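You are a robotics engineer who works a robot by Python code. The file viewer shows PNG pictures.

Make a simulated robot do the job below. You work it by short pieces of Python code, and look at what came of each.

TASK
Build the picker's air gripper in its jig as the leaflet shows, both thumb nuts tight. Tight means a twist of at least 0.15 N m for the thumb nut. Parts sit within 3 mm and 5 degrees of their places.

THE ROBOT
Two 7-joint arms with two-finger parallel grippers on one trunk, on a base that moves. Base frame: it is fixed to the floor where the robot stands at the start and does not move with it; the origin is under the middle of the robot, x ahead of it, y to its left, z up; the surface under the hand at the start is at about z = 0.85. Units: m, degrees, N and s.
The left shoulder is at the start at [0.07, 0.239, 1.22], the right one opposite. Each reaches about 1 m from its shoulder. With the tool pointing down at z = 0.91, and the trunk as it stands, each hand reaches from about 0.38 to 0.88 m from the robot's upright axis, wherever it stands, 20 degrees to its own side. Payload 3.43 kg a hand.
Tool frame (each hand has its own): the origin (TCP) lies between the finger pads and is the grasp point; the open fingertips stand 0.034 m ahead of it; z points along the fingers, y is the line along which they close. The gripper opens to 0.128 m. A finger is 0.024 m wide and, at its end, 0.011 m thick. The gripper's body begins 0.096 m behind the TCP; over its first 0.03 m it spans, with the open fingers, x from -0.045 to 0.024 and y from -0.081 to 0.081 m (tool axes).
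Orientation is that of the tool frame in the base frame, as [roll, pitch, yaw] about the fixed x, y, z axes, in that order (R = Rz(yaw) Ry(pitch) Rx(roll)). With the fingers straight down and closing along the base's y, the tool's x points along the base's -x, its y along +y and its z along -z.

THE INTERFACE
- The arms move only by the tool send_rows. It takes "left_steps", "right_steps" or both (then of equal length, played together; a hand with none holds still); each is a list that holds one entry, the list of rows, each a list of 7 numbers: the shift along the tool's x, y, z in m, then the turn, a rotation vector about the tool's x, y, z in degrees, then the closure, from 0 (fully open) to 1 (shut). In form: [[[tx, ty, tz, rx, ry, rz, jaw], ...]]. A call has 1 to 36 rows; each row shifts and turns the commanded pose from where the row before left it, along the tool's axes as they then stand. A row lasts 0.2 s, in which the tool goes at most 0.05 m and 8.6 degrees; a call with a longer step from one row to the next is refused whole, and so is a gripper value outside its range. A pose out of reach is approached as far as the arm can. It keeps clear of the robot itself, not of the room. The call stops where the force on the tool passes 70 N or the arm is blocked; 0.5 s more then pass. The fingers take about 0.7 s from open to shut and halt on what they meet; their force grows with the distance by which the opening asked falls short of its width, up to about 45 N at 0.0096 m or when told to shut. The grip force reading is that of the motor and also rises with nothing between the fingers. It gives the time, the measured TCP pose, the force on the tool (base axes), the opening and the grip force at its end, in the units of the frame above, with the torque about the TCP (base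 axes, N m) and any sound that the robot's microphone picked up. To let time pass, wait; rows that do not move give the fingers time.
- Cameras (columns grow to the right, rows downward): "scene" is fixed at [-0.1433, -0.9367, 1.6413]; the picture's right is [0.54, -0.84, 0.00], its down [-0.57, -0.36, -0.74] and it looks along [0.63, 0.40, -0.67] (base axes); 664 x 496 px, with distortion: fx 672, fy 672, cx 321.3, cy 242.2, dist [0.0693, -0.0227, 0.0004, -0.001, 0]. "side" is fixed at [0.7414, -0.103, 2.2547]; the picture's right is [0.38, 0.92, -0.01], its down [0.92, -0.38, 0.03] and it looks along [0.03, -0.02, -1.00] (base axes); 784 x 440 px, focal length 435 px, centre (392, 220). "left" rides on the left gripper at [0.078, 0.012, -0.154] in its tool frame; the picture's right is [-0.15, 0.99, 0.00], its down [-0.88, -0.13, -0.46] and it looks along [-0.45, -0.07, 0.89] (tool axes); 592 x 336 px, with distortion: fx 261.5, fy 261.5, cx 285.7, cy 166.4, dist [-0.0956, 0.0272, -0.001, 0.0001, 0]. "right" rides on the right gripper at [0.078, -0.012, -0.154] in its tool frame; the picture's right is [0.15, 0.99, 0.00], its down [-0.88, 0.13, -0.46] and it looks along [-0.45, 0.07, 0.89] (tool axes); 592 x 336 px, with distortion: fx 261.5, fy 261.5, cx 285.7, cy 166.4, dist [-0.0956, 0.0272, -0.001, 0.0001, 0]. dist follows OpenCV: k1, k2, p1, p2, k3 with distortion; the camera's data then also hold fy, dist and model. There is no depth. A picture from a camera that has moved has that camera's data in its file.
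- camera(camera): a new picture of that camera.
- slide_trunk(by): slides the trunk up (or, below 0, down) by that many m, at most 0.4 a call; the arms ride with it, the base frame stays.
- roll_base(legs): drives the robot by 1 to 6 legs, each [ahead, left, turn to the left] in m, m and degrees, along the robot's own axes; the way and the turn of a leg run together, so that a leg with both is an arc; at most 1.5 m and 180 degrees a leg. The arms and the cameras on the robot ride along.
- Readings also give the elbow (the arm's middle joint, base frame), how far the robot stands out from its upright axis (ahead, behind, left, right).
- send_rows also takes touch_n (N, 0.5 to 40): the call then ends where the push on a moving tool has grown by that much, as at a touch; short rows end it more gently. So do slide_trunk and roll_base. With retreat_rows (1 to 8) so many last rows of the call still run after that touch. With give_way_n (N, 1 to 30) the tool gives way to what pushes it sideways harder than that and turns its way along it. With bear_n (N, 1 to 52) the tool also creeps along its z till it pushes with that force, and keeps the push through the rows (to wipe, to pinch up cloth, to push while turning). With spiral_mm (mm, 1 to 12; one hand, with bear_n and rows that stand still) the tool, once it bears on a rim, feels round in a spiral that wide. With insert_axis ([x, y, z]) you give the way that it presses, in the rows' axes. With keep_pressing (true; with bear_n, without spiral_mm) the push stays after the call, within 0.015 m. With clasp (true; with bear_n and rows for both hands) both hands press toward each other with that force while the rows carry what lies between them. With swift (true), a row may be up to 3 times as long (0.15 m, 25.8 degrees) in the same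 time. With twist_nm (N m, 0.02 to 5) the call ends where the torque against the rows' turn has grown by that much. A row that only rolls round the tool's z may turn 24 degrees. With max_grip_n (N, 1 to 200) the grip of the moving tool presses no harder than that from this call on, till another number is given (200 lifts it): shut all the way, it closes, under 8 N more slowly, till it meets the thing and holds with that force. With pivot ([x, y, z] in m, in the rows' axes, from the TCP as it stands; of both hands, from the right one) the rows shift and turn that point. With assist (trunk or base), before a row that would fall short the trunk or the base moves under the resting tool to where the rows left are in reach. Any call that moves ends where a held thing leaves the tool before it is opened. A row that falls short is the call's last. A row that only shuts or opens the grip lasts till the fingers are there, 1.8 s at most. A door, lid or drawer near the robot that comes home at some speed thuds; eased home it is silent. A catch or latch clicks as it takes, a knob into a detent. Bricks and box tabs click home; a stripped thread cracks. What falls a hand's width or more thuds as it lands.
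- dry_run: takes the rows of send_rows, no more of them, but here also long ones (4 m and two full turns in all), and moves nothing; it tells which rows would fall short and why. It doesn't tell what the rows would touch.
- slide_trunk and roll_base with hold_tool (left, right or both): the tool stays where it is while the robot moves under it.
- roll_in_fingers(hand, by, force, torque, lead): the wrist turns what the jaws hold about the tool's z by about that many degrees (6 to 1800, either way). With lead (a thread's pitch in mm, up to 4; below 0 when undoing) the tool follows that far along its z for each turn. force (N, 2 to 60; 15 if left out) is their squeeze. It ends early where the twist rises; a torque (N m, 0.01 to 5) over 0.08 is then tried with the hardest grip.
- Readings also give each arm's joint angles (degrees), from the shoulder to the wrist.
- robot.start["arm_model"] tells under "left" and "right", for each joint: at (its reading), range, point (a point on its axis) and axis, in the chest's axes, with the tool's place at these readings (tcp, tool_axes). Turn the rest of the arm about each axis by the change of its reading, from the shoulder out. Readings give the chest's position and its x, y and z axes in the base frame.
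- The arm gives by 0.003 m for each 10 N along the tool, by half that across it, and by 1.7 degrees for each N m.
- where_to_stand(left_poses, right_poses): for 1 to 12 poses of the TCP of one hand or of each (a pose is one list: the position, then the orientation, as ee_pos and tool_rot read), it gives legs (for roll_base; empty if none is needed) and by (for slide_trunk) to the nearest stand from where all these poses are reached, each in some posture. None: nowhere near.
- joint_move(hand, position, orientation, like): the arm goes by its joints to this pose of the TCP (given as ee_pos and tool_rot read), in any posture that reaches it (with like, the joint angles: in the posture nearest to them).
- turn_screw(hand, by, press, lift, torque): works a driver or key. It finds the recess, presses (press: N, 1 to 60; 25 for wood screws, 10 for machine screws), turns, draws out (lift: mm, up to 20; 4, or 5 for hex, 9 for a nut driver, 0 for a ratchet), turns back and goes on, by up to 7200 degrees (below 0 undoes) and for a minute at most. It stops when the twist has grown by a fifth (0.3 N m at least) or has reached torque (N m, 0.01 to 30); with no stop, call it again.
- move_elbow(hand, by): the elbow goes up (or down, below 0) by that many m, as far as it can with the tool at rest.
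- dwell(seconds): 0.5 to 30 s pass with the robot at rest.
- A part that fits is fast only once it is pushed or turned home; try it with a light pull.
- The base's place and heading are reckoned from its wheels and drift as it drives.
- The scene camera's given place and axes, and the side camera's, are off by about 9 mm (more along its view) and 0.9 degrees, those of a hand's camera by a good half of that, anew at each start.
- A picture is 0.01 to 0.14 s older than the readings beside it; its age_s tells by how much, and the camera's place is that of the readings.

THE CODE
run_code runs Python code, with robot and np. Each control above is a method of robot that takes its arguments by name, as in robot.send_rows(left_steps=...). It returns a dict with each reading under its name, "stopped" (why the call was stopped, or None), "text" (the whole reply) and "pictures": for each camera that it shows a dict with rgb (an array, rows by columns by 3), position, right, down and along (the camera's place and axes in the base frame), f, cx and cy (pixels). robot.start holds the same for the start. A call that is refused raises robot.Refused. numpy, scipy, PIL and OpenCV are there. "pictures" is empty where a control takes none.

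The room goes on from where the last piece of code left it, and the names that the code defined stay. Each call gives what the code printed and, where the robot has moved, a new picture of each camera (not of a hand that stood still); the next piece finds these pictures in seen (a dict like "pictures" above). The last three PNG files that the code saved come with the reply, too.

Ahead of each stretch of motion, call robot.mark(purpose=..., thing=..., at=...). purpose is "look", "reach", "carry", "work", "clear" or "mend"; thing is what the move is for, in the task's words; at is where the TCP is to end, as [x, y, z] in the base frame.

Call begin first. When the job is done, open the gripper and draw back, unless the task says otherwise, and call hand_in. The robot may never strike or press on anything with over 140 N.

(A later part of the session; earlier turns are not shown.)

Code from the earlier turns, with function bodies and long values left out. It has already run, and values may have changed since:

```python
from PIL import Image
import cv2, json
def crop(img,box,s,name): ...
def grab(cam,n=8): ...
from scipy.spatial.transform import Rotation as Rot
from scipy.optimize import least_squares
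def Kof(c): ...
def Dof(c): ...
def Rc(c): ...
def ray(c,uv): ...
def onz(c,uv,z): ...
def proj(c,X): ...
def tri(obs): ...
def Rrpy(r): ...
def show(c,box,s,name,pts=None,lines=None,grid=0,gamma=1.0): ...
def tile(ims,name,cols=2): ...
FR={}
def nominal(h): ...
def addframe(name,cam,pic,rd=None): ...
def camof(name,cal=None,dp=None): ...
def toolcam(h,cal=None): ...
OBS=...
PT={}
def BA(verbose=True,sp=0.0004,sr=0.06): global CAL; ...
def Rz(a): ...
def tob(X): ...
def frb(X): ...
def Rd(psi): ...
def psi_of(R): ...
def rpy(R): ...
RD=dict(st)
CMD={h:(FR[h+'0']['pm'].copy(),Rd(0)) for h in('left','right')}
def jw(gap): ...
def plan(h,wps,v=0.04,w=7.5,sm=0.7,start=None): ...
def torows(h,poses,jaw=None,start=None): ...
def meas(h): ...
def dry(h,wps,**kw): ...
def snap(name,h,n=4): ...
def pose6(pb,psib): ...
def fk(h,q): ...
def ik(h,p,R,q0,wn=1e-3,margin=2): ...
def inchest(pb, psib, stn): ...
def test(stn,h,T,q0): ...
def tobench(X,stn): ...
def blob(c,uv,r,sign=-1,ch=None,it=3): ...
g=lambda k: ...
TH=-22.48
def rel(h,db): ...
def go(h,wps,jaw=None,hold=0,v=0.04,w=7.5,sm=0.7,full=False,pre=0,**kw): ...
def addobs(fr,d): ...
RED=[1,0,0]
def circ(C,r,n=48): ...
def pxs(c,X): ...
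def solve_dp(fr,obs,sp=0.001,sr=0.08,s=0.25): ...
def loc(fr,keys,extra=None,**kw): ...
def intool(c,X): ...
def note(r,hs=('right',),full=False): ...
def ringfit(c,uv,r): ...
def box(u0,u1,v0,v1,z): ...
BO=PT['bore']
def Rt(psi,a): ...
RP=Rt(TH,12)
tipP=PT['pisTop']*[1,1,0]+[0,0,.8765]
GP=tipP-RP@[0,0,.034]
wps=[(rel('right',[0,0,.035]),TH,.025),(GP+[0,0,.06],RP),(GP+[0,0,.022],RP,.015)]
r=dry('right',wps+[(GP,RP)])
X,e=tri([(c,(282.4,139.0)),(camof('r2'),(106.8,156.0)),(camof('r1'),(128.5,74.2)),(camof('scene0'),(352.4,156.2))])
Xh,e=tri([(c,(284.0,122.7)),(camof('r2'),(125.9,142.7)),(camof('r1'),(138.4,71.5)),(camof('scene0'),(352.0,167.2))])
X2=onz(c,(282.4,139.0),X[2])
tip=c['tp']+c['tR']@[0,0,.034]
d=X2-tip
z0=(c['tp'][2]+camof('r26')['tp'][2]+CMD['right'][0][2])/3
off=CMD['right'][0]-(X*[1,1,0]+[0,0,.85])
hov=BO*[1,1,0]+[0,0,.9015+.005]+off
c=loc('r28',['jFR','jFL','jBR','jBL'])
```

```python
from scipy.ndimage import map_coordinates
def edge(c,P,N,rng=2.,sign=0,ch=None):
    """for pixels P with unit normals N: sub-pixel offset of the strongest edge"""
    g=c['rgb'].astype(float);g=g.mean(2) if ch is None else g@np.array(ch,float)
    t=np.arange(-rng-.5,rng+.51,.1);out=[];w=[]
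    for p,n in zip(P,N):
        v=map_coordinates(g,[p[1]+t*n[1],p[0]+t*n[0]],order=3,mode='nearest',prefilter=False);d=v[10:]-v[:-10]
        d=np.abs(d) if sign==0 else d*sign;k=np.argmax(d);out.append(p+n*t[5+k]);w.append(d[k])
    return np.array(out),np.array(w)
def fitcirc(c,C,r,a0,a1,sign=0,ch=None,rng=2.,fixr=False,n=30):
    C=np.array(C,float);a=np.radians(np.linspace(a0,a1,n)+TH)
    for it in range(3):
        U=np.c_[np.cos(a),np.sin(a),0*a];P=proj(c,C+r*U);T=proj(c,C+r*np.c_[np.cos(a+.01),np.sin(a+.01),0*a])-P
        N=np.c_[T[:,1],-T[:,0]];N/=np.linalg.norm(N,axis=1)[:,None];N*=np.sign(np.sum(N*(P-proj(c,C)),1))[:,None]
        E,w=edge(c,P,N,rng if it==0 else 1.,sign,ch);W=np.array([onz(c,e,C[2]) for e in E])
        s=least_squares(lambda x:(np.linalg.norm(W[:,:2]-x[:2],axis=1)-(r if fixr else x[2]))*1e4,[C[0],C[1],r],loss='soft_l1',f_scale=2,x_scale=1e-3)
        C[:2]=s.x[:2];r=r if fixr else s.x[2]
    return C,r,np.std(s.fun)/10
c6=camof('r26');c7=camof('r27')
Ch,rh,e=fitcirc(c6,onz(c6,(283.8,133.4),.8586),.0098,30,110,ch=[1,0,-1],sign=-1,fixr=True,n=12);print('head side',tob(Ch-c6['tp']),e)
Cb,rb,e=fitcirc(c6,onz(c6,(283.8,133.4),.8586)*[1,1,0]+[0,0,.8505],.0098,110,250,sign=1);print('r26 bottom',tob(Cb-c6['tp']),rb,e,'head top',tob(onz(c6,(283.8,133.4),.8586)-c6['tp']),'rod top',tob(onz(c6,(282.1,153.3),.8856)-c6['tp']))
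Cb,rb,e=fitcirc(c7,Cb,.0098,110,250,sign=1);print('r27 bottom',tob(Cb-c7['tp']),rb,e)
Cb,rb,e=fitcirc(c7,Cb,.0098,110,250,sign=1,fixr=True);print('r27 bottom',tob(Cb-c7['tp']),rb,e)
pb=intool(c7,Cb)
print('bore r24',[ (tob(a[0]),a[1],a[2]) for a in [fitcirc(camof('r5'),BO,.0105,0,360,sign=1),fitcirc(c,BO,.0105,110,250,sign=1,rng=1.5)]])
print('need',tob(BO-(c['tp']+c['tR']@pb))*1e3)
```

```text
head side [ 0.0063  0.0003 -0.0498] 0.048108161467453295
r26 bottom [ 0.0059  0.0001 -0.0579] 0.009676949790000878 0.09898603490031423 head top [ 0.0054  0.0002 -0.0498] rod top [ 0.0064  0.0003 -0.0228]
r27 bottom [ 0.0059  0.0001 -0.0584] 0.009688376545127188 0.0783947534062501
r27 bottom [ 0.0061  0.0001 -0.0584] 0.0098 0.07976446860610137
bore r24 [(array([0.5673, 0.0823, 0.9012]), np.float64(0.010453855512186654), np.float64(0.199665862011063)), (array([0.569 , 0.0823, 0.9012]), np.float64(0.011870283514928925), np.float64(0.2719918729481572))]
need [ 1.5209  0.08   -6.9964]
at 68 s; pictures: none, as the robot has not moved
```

```python
go('right',[(rel('right',[.0014,0,-.004]),RP)],v=.005,sm=.3)
c=snap('r29','right');c=loc('r29',['jFR','jFL','jBR','jBL']);d=tob(BO-(c['tp']+c['tR']@pb))-[-.0001,0,0];print('need',d*1e3)
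if np.hypot(*d[:2])<.0012:
    dz=0.9405-c['tp'][2]
    go('right',[(rel('right',[d[0],d[1],-.0012]),RP),(rel('right',[d[0],d[1],dz]),RP)],v=.004,sm=.3,touch_n=4)
    c=snap('r30','right');c=loc('r30',['jFR','jFL','jBR','jBL']);print('bottom',tob(c['tp']+c['tR']@pb))
show(c,(240,100,330,175),11,'a.png',grid=5,gamma=.6)
```

```text
right t 68.8 p [ 0.5504 -0.1389  0.9628] b [0.5617 0.0821 0.9628] psi -22.50 err mm [-1.1  0.1 -0.1] rot [ 0.11  0.28 -0.02] F [0.2, -0.4, 0.3] T [0.01, -0.03, -0.02] gap 0.0066 gf 30.4
r29 cam-vs-reading mm [-0.8  0.4 -0.8] [-0.09 -0.01 -0.05]
r29 dp [-0.14 -0.27  0.06] [-0.02  0.02  0.05] res {'jFR': [0.1, -0.07], 'jFL': [-0.01, -0.03], 'jBR': [-0.0, -0.09], 'jBL': [-0.09, 0.24]}
  tcp b [0.5612 0.0818 0.9624] minus CMD [-1.6 -0.6 -0.4] psi -22.46
need [ 0.1278  0.6371 -2.7902]
STOPPED: stopped in row 7 (right hand): the force on the tool changed by as much as was asked; the commanded pose now lies on the row's line, as far along as the tool got
right t 70.7 p [ 0.5513 -0.1389  0.947 ] b [0.5625 0.0825 0.947 ] psi -22.40 err mm [-0.6 -0.4  6.1] rot [0.15 0.37 0.08] F [-1.6, 1.3, 0.3] T [0.09, 0.08, 0.02] gap 0.0066 gf 30.7
r30 cam-vs-reading mm [0.4 0.2 0.8] [ 0.09  0.02 -0.04]
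r30 dp [-0.74 -0.12 -0.86] [-0.01  0.02  0.01] res {'jFR': [0.01, 0.02], 'jFL': [-0.02, -0.02], 'jBR': [-0.04, -0.09], 'jBL': [0.07, 0.16]}
  tcp b [0.562  0.0822 0.9466] minus CMD [-0.9 -0.8 -0.4] psi -22.41
bottom [0.5677 0.0821 0.8881]
at 71 s; pictures: scene, right, side, a.png
```

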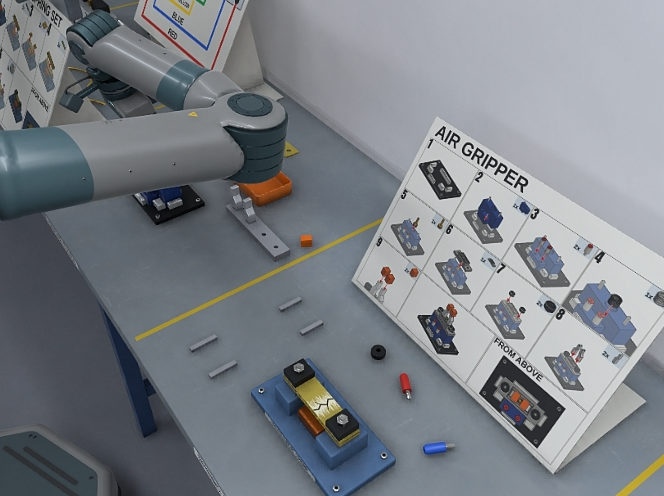

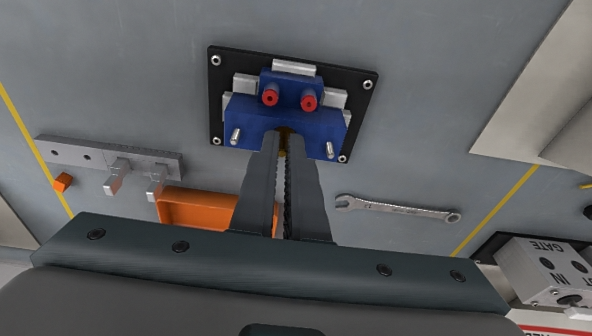

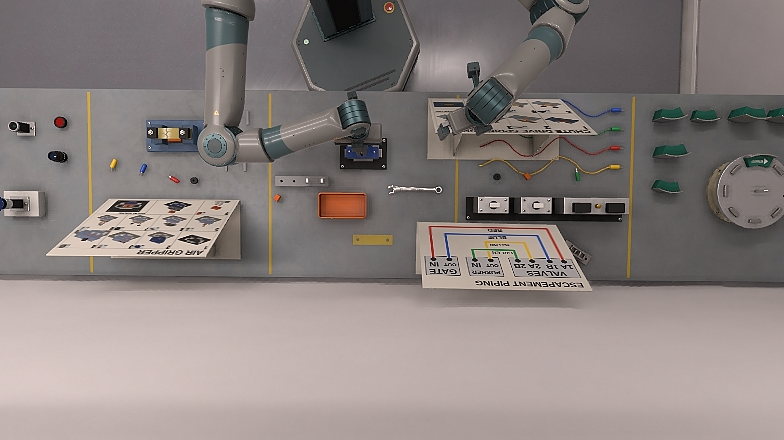

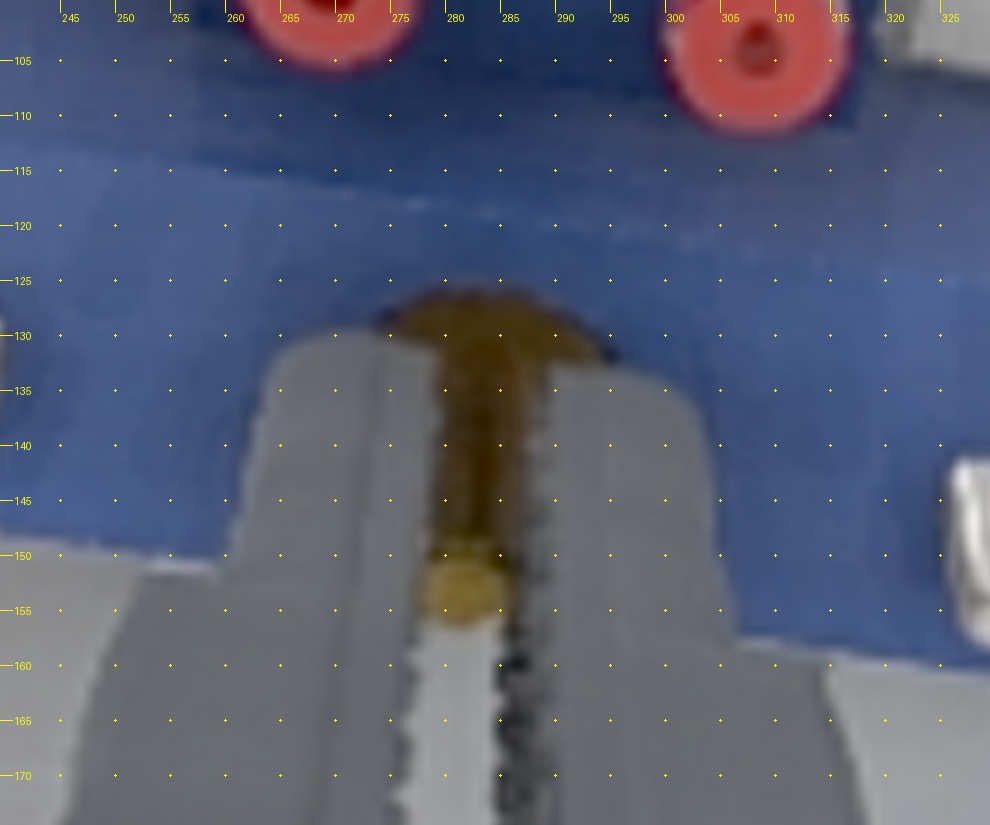

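```python
robot.mark(purpose='clear',thing='piston',at=rel('right',[0,0,.04]).tolist())
go('right',[],jaw=jw(0.038),hold=2,max_grip_n=200)
c=snap('r31','right');c=loc('r31',['jFR','jFL','jBR','jBL'])
N1=PT['nut1']*[1,1,0]+[0,0,.857+.034]
robot.mark(purpose='reach',thing='thumb nut',at=N1.tolist())
go('right',[(rel('right',[0,0,.04]),RP,.02),(rel('right',[.01,-.08,.045]),RP),(N1+[0,0,.07],TH),(N1+[0,0,.024],TH,.015)])
c=snap('r32','right');addframe('s32','scene',grab('scene',6));addframe('d32','side',grab('side',6))
tile([show(camof('r31'),(240,100,330,175),8,None,grid=10,gamma=.6),show(c,(240,100,330,175),8,None,grid=10,gamma=.6,pts=proj(c,[PT['nut1']])),show(camof('s32'),(115,145,215,230),7,None,grid=10,gamma=.6),show(camof('d32'),(335,130,395,175),12,None,grid=5,gamma=.6)],'a.png')
```

```text
right t 71.5 p [ 0.5506 -0.1398  0.9474] b [0.5622 0.0814 0.9474] psi -22.40 err mm [-1.3 -1.3  0.4] rot [-0.27  0.11  0.02] F [0.4, -0.5, 0.3] T [0.02, 0.02, 0.02] gap 0.0375 gf 0.1
r31 cam-vs-reading mm [ 1.6 -0.9 -0.9] [-0.1  -0.03 -0.03]
r31 dp [-0.61  0.9  -0.37] [0.01 0.02 0.01] res {'jFR': [0.08, 0.02], 'jFL': [-0.05, -0.07], 'jBR': [-0.07, 0.0], 'jBL': [-0.01, 0.13]}
  tcp b [0.5622 0.0818 0.9466] minus CMD [-0.7 -1.2 -0.4] psi -22.40
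right t 76.5 p [ 0.4346 -0.6717  0.9141] b [ 0.6584 -0.4545  0.9141] psi -22.20 err mm [ 1.6  0.8 -0.9] rot [-0.04 -0.09  0.28] F [0.2, 0.6, 0.1] T [0.0, 0.0, 0.0] gap 0.0375 gf 0.0
r32 cam-vs-reading mm [ 0.5 -0.8 -1.2] [0.04 0.15 0.03]
at 77 s; pictures: scene, right, side, a.png
```

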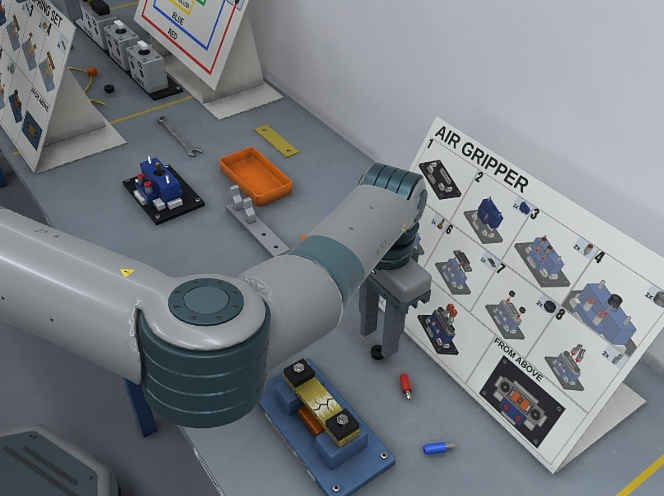

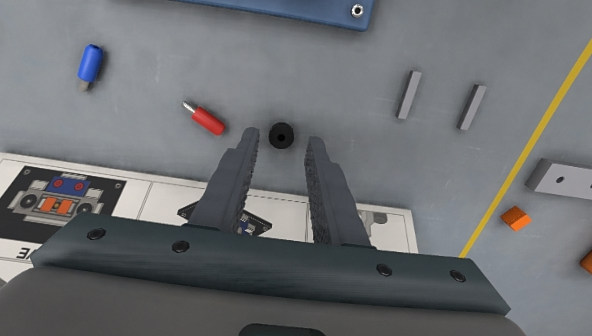

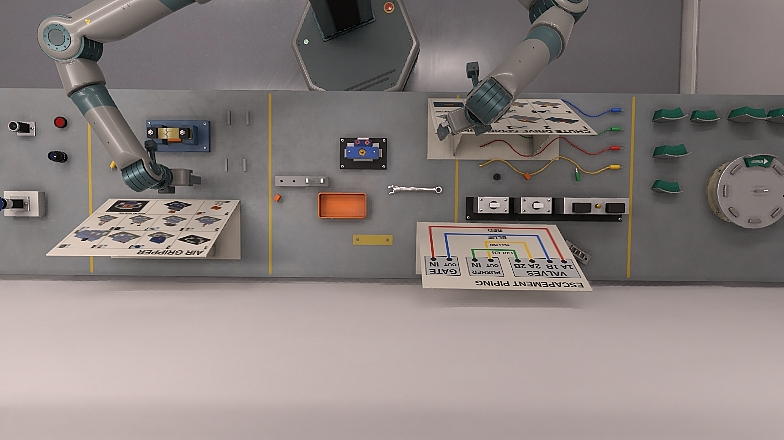

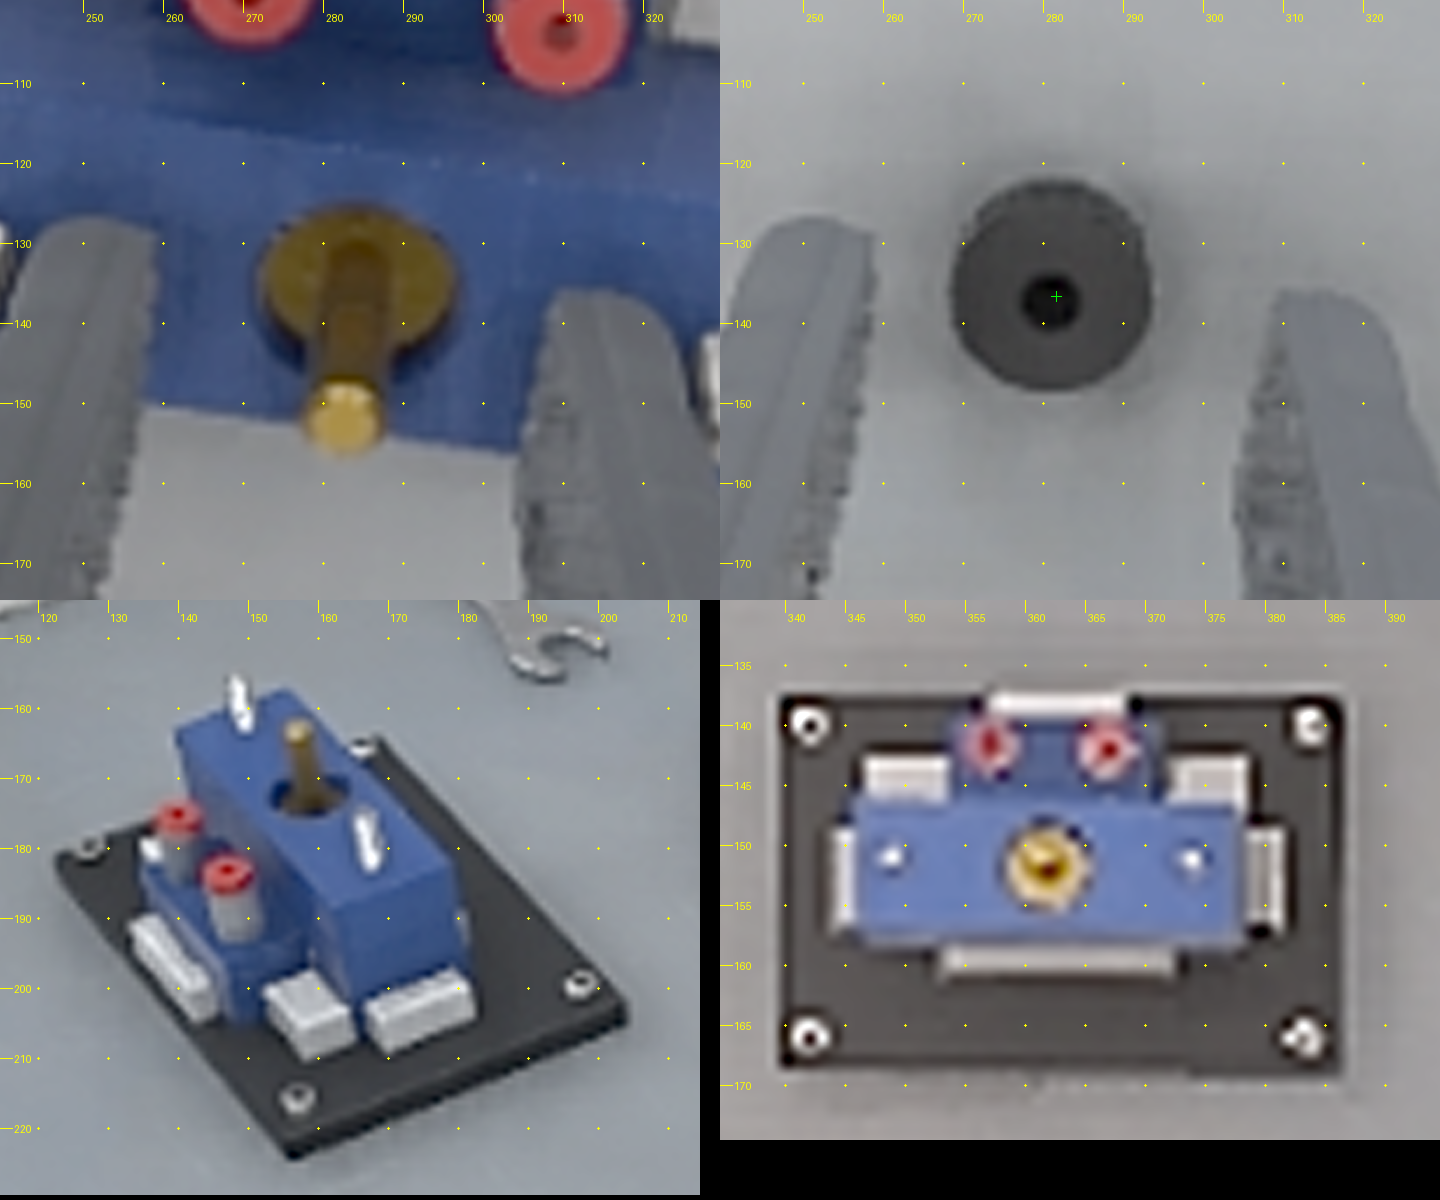

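```python
for fr in('r8','r15','r22','r28','r31'):
    for k,v in FR[fr]['obs'].items(): OBS[k][fr]=v
addobs('r32',{'nut1':(281,137.3,6.5),'pad1':(520,221)});del OBS['pad1']['r32']
addobs('r22',{'fR':(269.8,101,4.5,-1,RED),'fL':(307.3,106.5,4.5,-1,RED),'stR':(233.2,142.9),'stL':(330.2,156.4)})
addobs('s32',{'fR':(146.9,183.1),'fL':(139.9,175.0),'pt':(156.7,163.0)})
addobs('r31',{'fR':(270,97.3,4.5,-1,RED),'fL':(309.7,103.7,4.5,-1,RED),'pt':(282.5,152.4)})
addobs('r28',{'fR':(272,91,4,-1,RED),'fL':(307.5,96.5,4,-1,RED)})
BA(sp=0.0007)
for k in ['jFR','jFL','jBR','jBL','bore','hR','hL','stR','stL','fR','fL','pt','nut1','jaw1','jaw2','pad1']: print(k,tob(PT[k]))
c=camof('r32');tc=toolcam('right')
# rectify the leaflet
def rect(c,O,ex,ey,w,h,res):
    xs,ys=np.meshgrid(np.arange(0,w,res),np.arange(0,h,res));X=O+xs.reshape(-1,1)*ex+ys.reshape(-1,1)*ey
    uv=proj(c,X).reshape(xs.shape+(2,)).astype(np.float32);return Image.fromarray(cv2.remap(c['rgb'],uv[...,0],uv[...,1],cv2.INTER_CUBIC))
up=(PT['airTop']-PT['airLo']);up/=np.linalg.norm(up)
im=rect(c,PT['airLo']+up*.085+frb([0,-.24,0]),frb([0,-1,0]),-up,.16,.085,.0001)
im.save('a.png')
rect(camof('right0'),PT['airLo']+up*.2,frb([0,-1,0]),-up,.32,.2,.0002).save('b.png')
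```

```text
r32 {'nut1': ((280.83, 137.27), [-0.8, 0.7]), 'pad1': ((520, 221), [-2.0, -1.9])}
r22 {'fR': ((269.64, 100.94), None), 'fL': ((307.2, 106.6), None), 'stR': ((233.2, 142.9), [-0.0, 0.1]), 'stL': ((330.2, 156.4), [-0.0, 0.0])}
s32 {'fR': ((146.9, 183.1), None), 'fL': ((139.9, 175.0), None), 'pt': ((156.7, 163.0), None)}
r31 {'fR': ((270.42, 97.68), None), 'fL': ((309.6, 103.66), None), 'pt': ((282.5, 152.4), None)}
r28 {'fR': ((271.15, 90.51), None), 'fL': ((307.15, 95.99), None)}
scene [-1.6 -0.1  6.5] [ 0.05  0.04 -0.35]
side [ 0.7 -0.3 -8.8] [-0.15 -0.35  0.5 ]
left [-5.6  2.5 16.7] [-0.13 -0.57  0.21]
right [ 0.3  4.5 -2.6] [ 0.53  0.23 -0.11]
left0 [-0.03 -0.12  0.11] [ 0.   -0.01 -0.02]
r1 [ 1.03 -0.56 -0.19] [-0.02 -0.03 -0.  ]
r15 [-0.53  0.01 -0.5 ] [-0.    0.01  0.  ]
r2 [ 0.27 -0.1   0.17] [ 0.   -0.01  0.01]
r22 [-0.36 -0.81  0.78] [-0.01  0.01  0.01]
r28 [-0.12  0.31 -0.22] [0. 0. 0.]
r3 [-0.11 -0.42  0.05] [-0.04  0.02 -0.  ]
r31 [-0.29  0.86 -0.35] [ 0.01  0.   -0.  ]
r32 [-0.17  0.43 -0.11] [ 0.  0. -0.]
r4 [0.04 0.12 0.05] [-0.  0.  0.]
r5 [ 0.45 -0.27  0.05] [-0.   -0.   -0.01]
r6 [-0.48  0.45 -0.27] [ 0.  0. -0.]
r8 [-0.18 -0.77  0.01] [-0.01  0.    0.  ]
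right0 [0.51 0.88 0.43] [ 0.06 -0.03 -0.01]
{'fingright': [[0.4, 0.1], [0.2, 0.5], [0.1, -0.4], [-0.5, 0.5]], 'fingleft': [[0.1, -0.1], [0.4, 0.2], [-0.2, -0.7], [-0.2, 0.5]]} cost 50.069141295981055
jFR [0.5266 0.0172 0.8621]
jFL [0.5268 0.1489 0.8622]
jBR [0.6083 0.0169 0.8621]
jBL [0.6084 0.1486 0.8622]
bore [0.5673 0.0824 0.9014]
hR [0.5369 0.0675 0.8788]
hL [0.5367 0.0975 0.8793]
stR [0.5679 0.0448 0.9188]
stL [0.568  0.1203 0.9181]
fR [0.5367 0.0676 0.9   ]
fL [0.5366 0.0973 0.9003]
pt [0.5679 0.0823 0.9238]
nut1 [ 0.6574 -0.456   0.8629]
jaw1 [ 0.6571 -0.0857  0.9068]
jaw2 [ 0.657  -0.0413  0.907 ]
pad1 [ 0.7103 -0.1915  0.8655]
at 77 s; pictures: a.png, b.png
```

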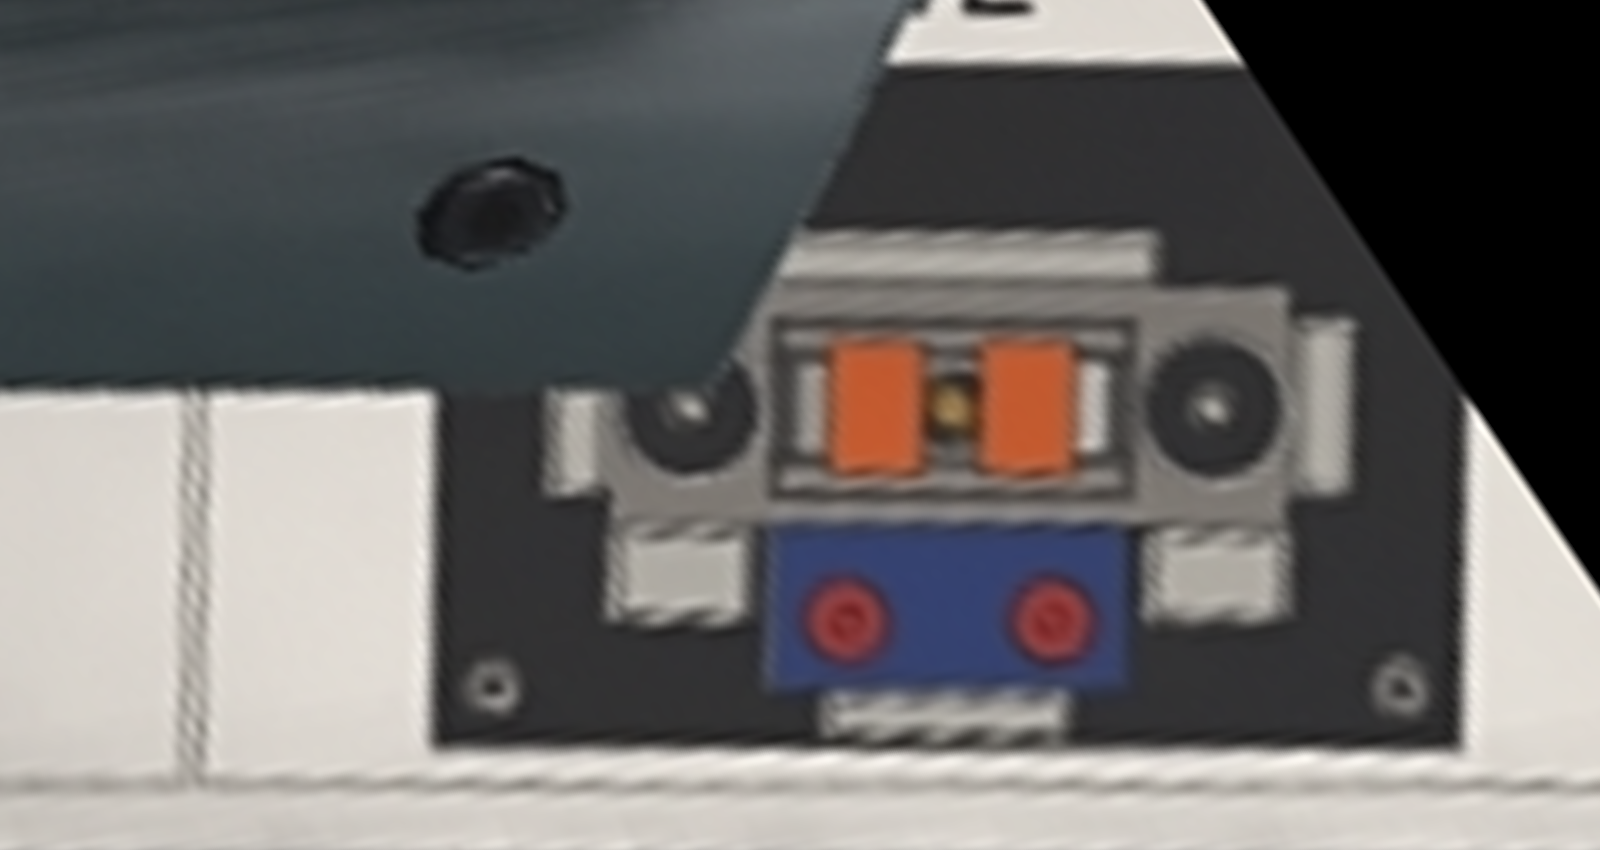

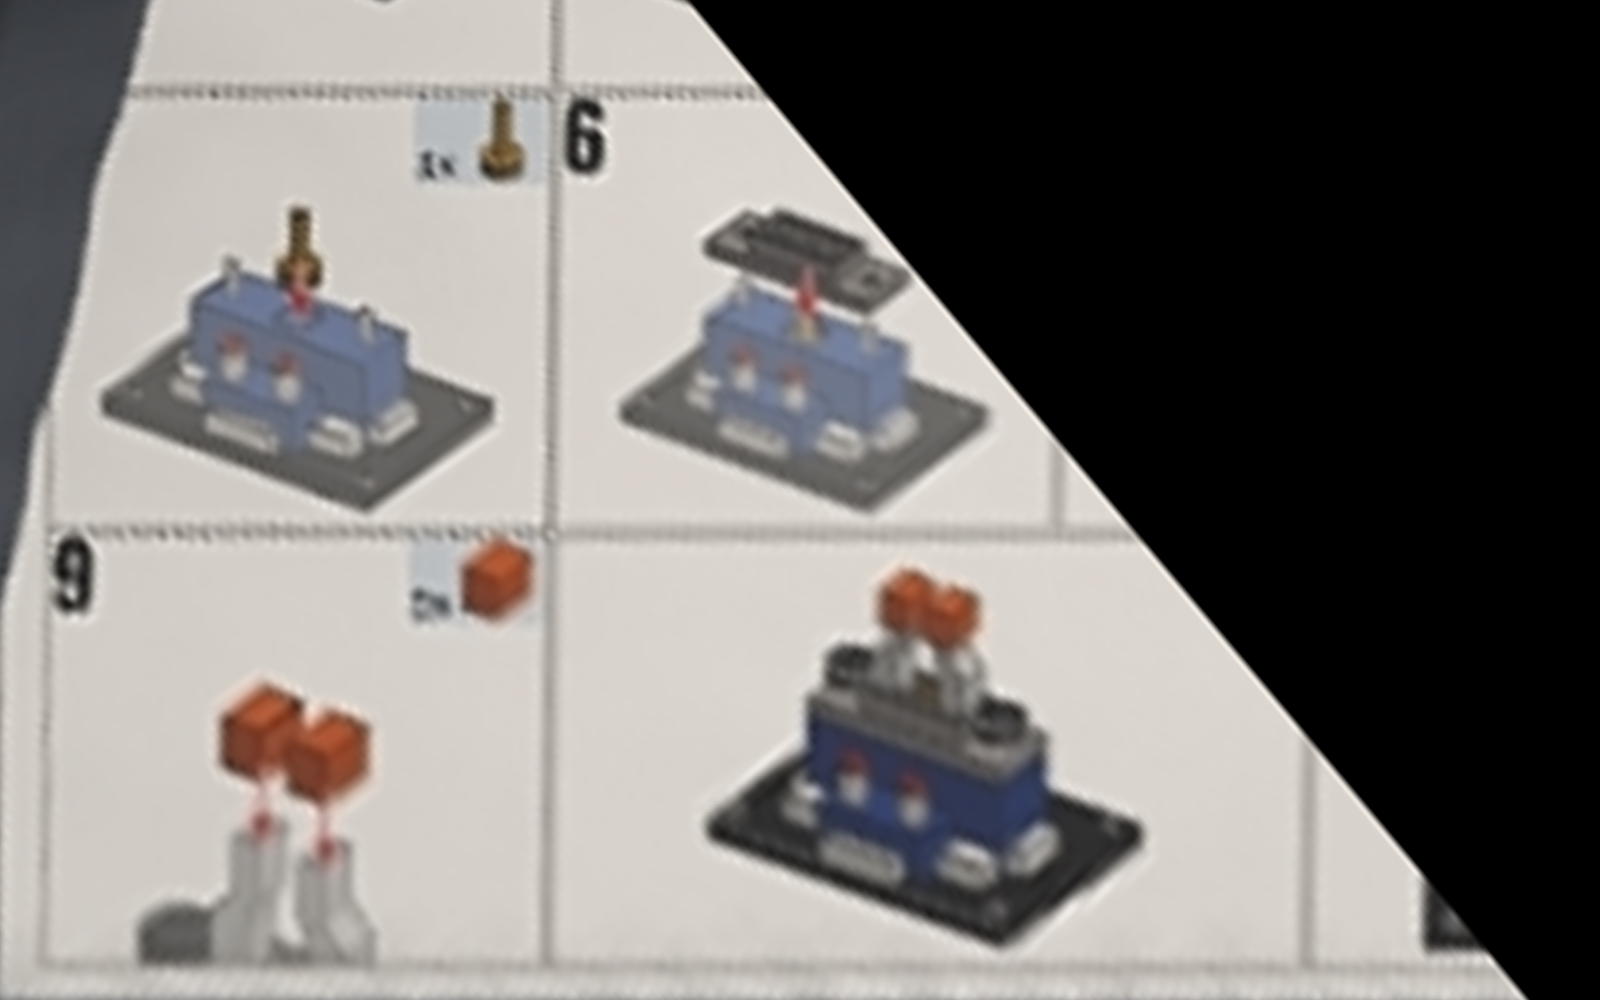

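```python
d=PT['nut1']-c['tp'];print(tob(d));d[2]=0.8903-c['tp'][2]
go('right',[(CMD['right'][0]+d*[1,1,.3],TH),(CMD['right'][0]+d,TH)],v=.006,sm=.5)
c=snap('r33','right');uv=blob(c,proj(c,PT['nut1'])[0],7);print(uv,[onz(tc,uv,z) for z in(.027,.029)],intool(c,PT['nut1']))
Cn,rn,e=fitcirc(c,onz(c,uv,.8625),.01,-70,70,sign=1);print(intool(c,Cn),rn,e)
for z in(.849,.851):
    Cb,rb,e=fitcirc(c,Cn*[1,1,0]+[0,0,z],rn,120,240,sign=1,fixr=True);print(intool(c,Cb),rb,e)
show(c,(250,115,320,175),12,'a.png',grid=5,gamma=.5)
```

```text
[-0.0011 -0.0016 -0.0505]
right t 77.9 p [ 0.4322 -0.6751  0.8915] b [ 0.6575 -0.4585  0.8915] psi -22.20 err mm [ 0.8 -1.5 -0.4] rot [-0.04 -0.09  0.28] F [0.0, -0.1, 0.0] T [0.01, 0.02, 0.0] gap 0.0375 gf 0.1
r33 cam-vs-reading mm [0.2 1.2 0.6] [ 0.07  0.07 -0.09]
(282.55, 149.59) [array([0.0001, 0.0004, 0.027 ]), array([-0.0007,  0.0005,  0.029 ])] [-0.      0.0019  0.0289]
[-0.0007  0.0004  0.0293] 0.010642931888173463 0.10658807384040156
[-0.0022  0.0007  0.0428] 0.010642931888173463 0.12513297895808578
[-0.0015  0.0006  0.0408] 0.010642931888173463 0.11383668813353479
at 78 s; pictures: scene, right, side, a.png
```

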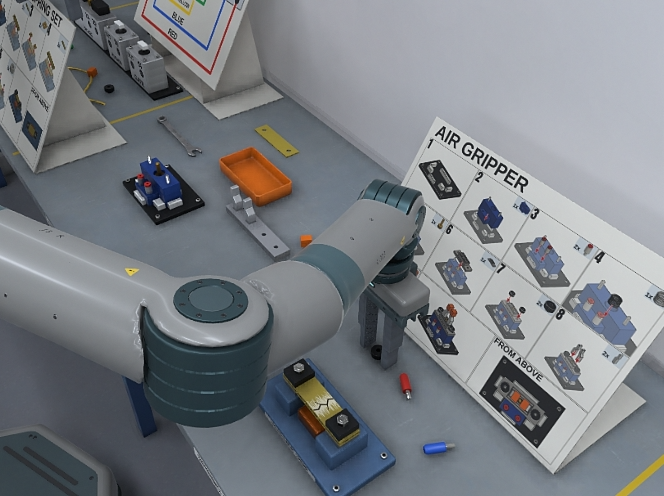

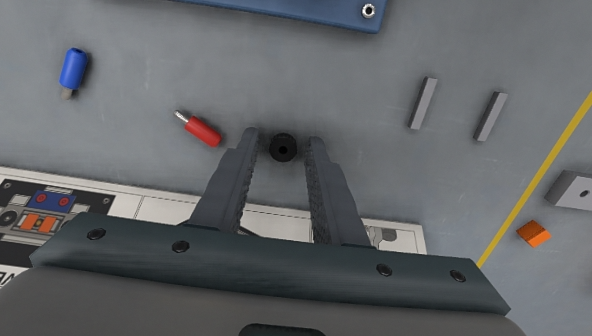

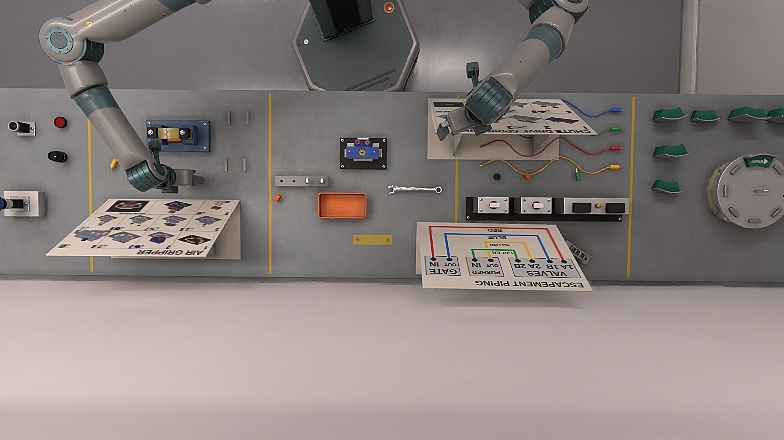

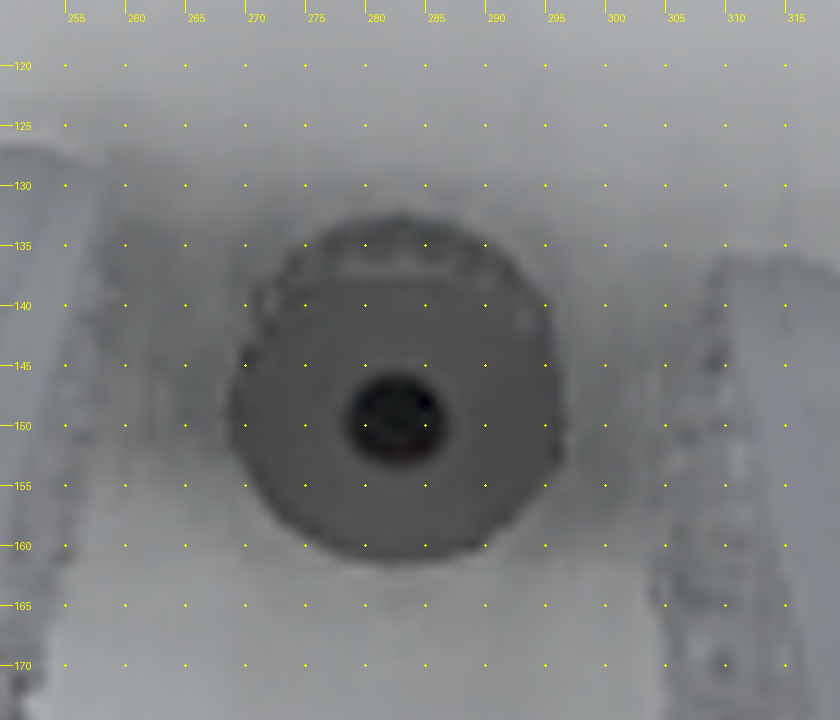

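```python
go('right',[(rel('right',[.0012,.0004,-.0027]),TH)],sm=0,v=.004,hold=1,jaw=[(1,1.0)],max_grip_n=30)
c=snap('r34','right');uv=blob(c,(282,149.5),7);zn=c['tp'][2]-.8605;NT=onz(tc,uv,zn);print(uv,NT)
show(c,(250,115,320,175),12,'a.png',grid=5,gamma=.5)
# hand outline from the overhead camera
c=camof('d32');addframe('d34','side',grab('side',6));addframe('s34','scene',grab('scene',6))
tile([show(camof('d34'),(110,125,215,205),8,None,grid=10,gamma=.7),show(camof('d34'),(425,55,525,145),8,None,grid=10,gamma=.7),show(camof('d34'),(550,225,605,280),14,None,grid=5,gamma=.6),show(camof('s34'),(340,160,445,380),3.6,None,grid=10,gamma=.6)],'b.png')
```

```text
right t 79.0 p [ 0.4334 -0.6731  0.8894] b [ 0.6578 -0.4562  0.8894] psi -22.20 err mm [0.8 0.6 0.2] rot [0.13 0.05 0.28] F [-0.2, -0.1, 1.5] T [0.01, -0.01, -0.01] gap 0.0203 gf 26.6
r34 cam-vs-reading mm [ 0.4 -2.1  0.1] [-0.09  0.05 -0.07]
(282.0, 149.81) [-0.001   0.0001  0.029 ]
at 79 s; pictures: scene, right, side, a.png, b.png
```

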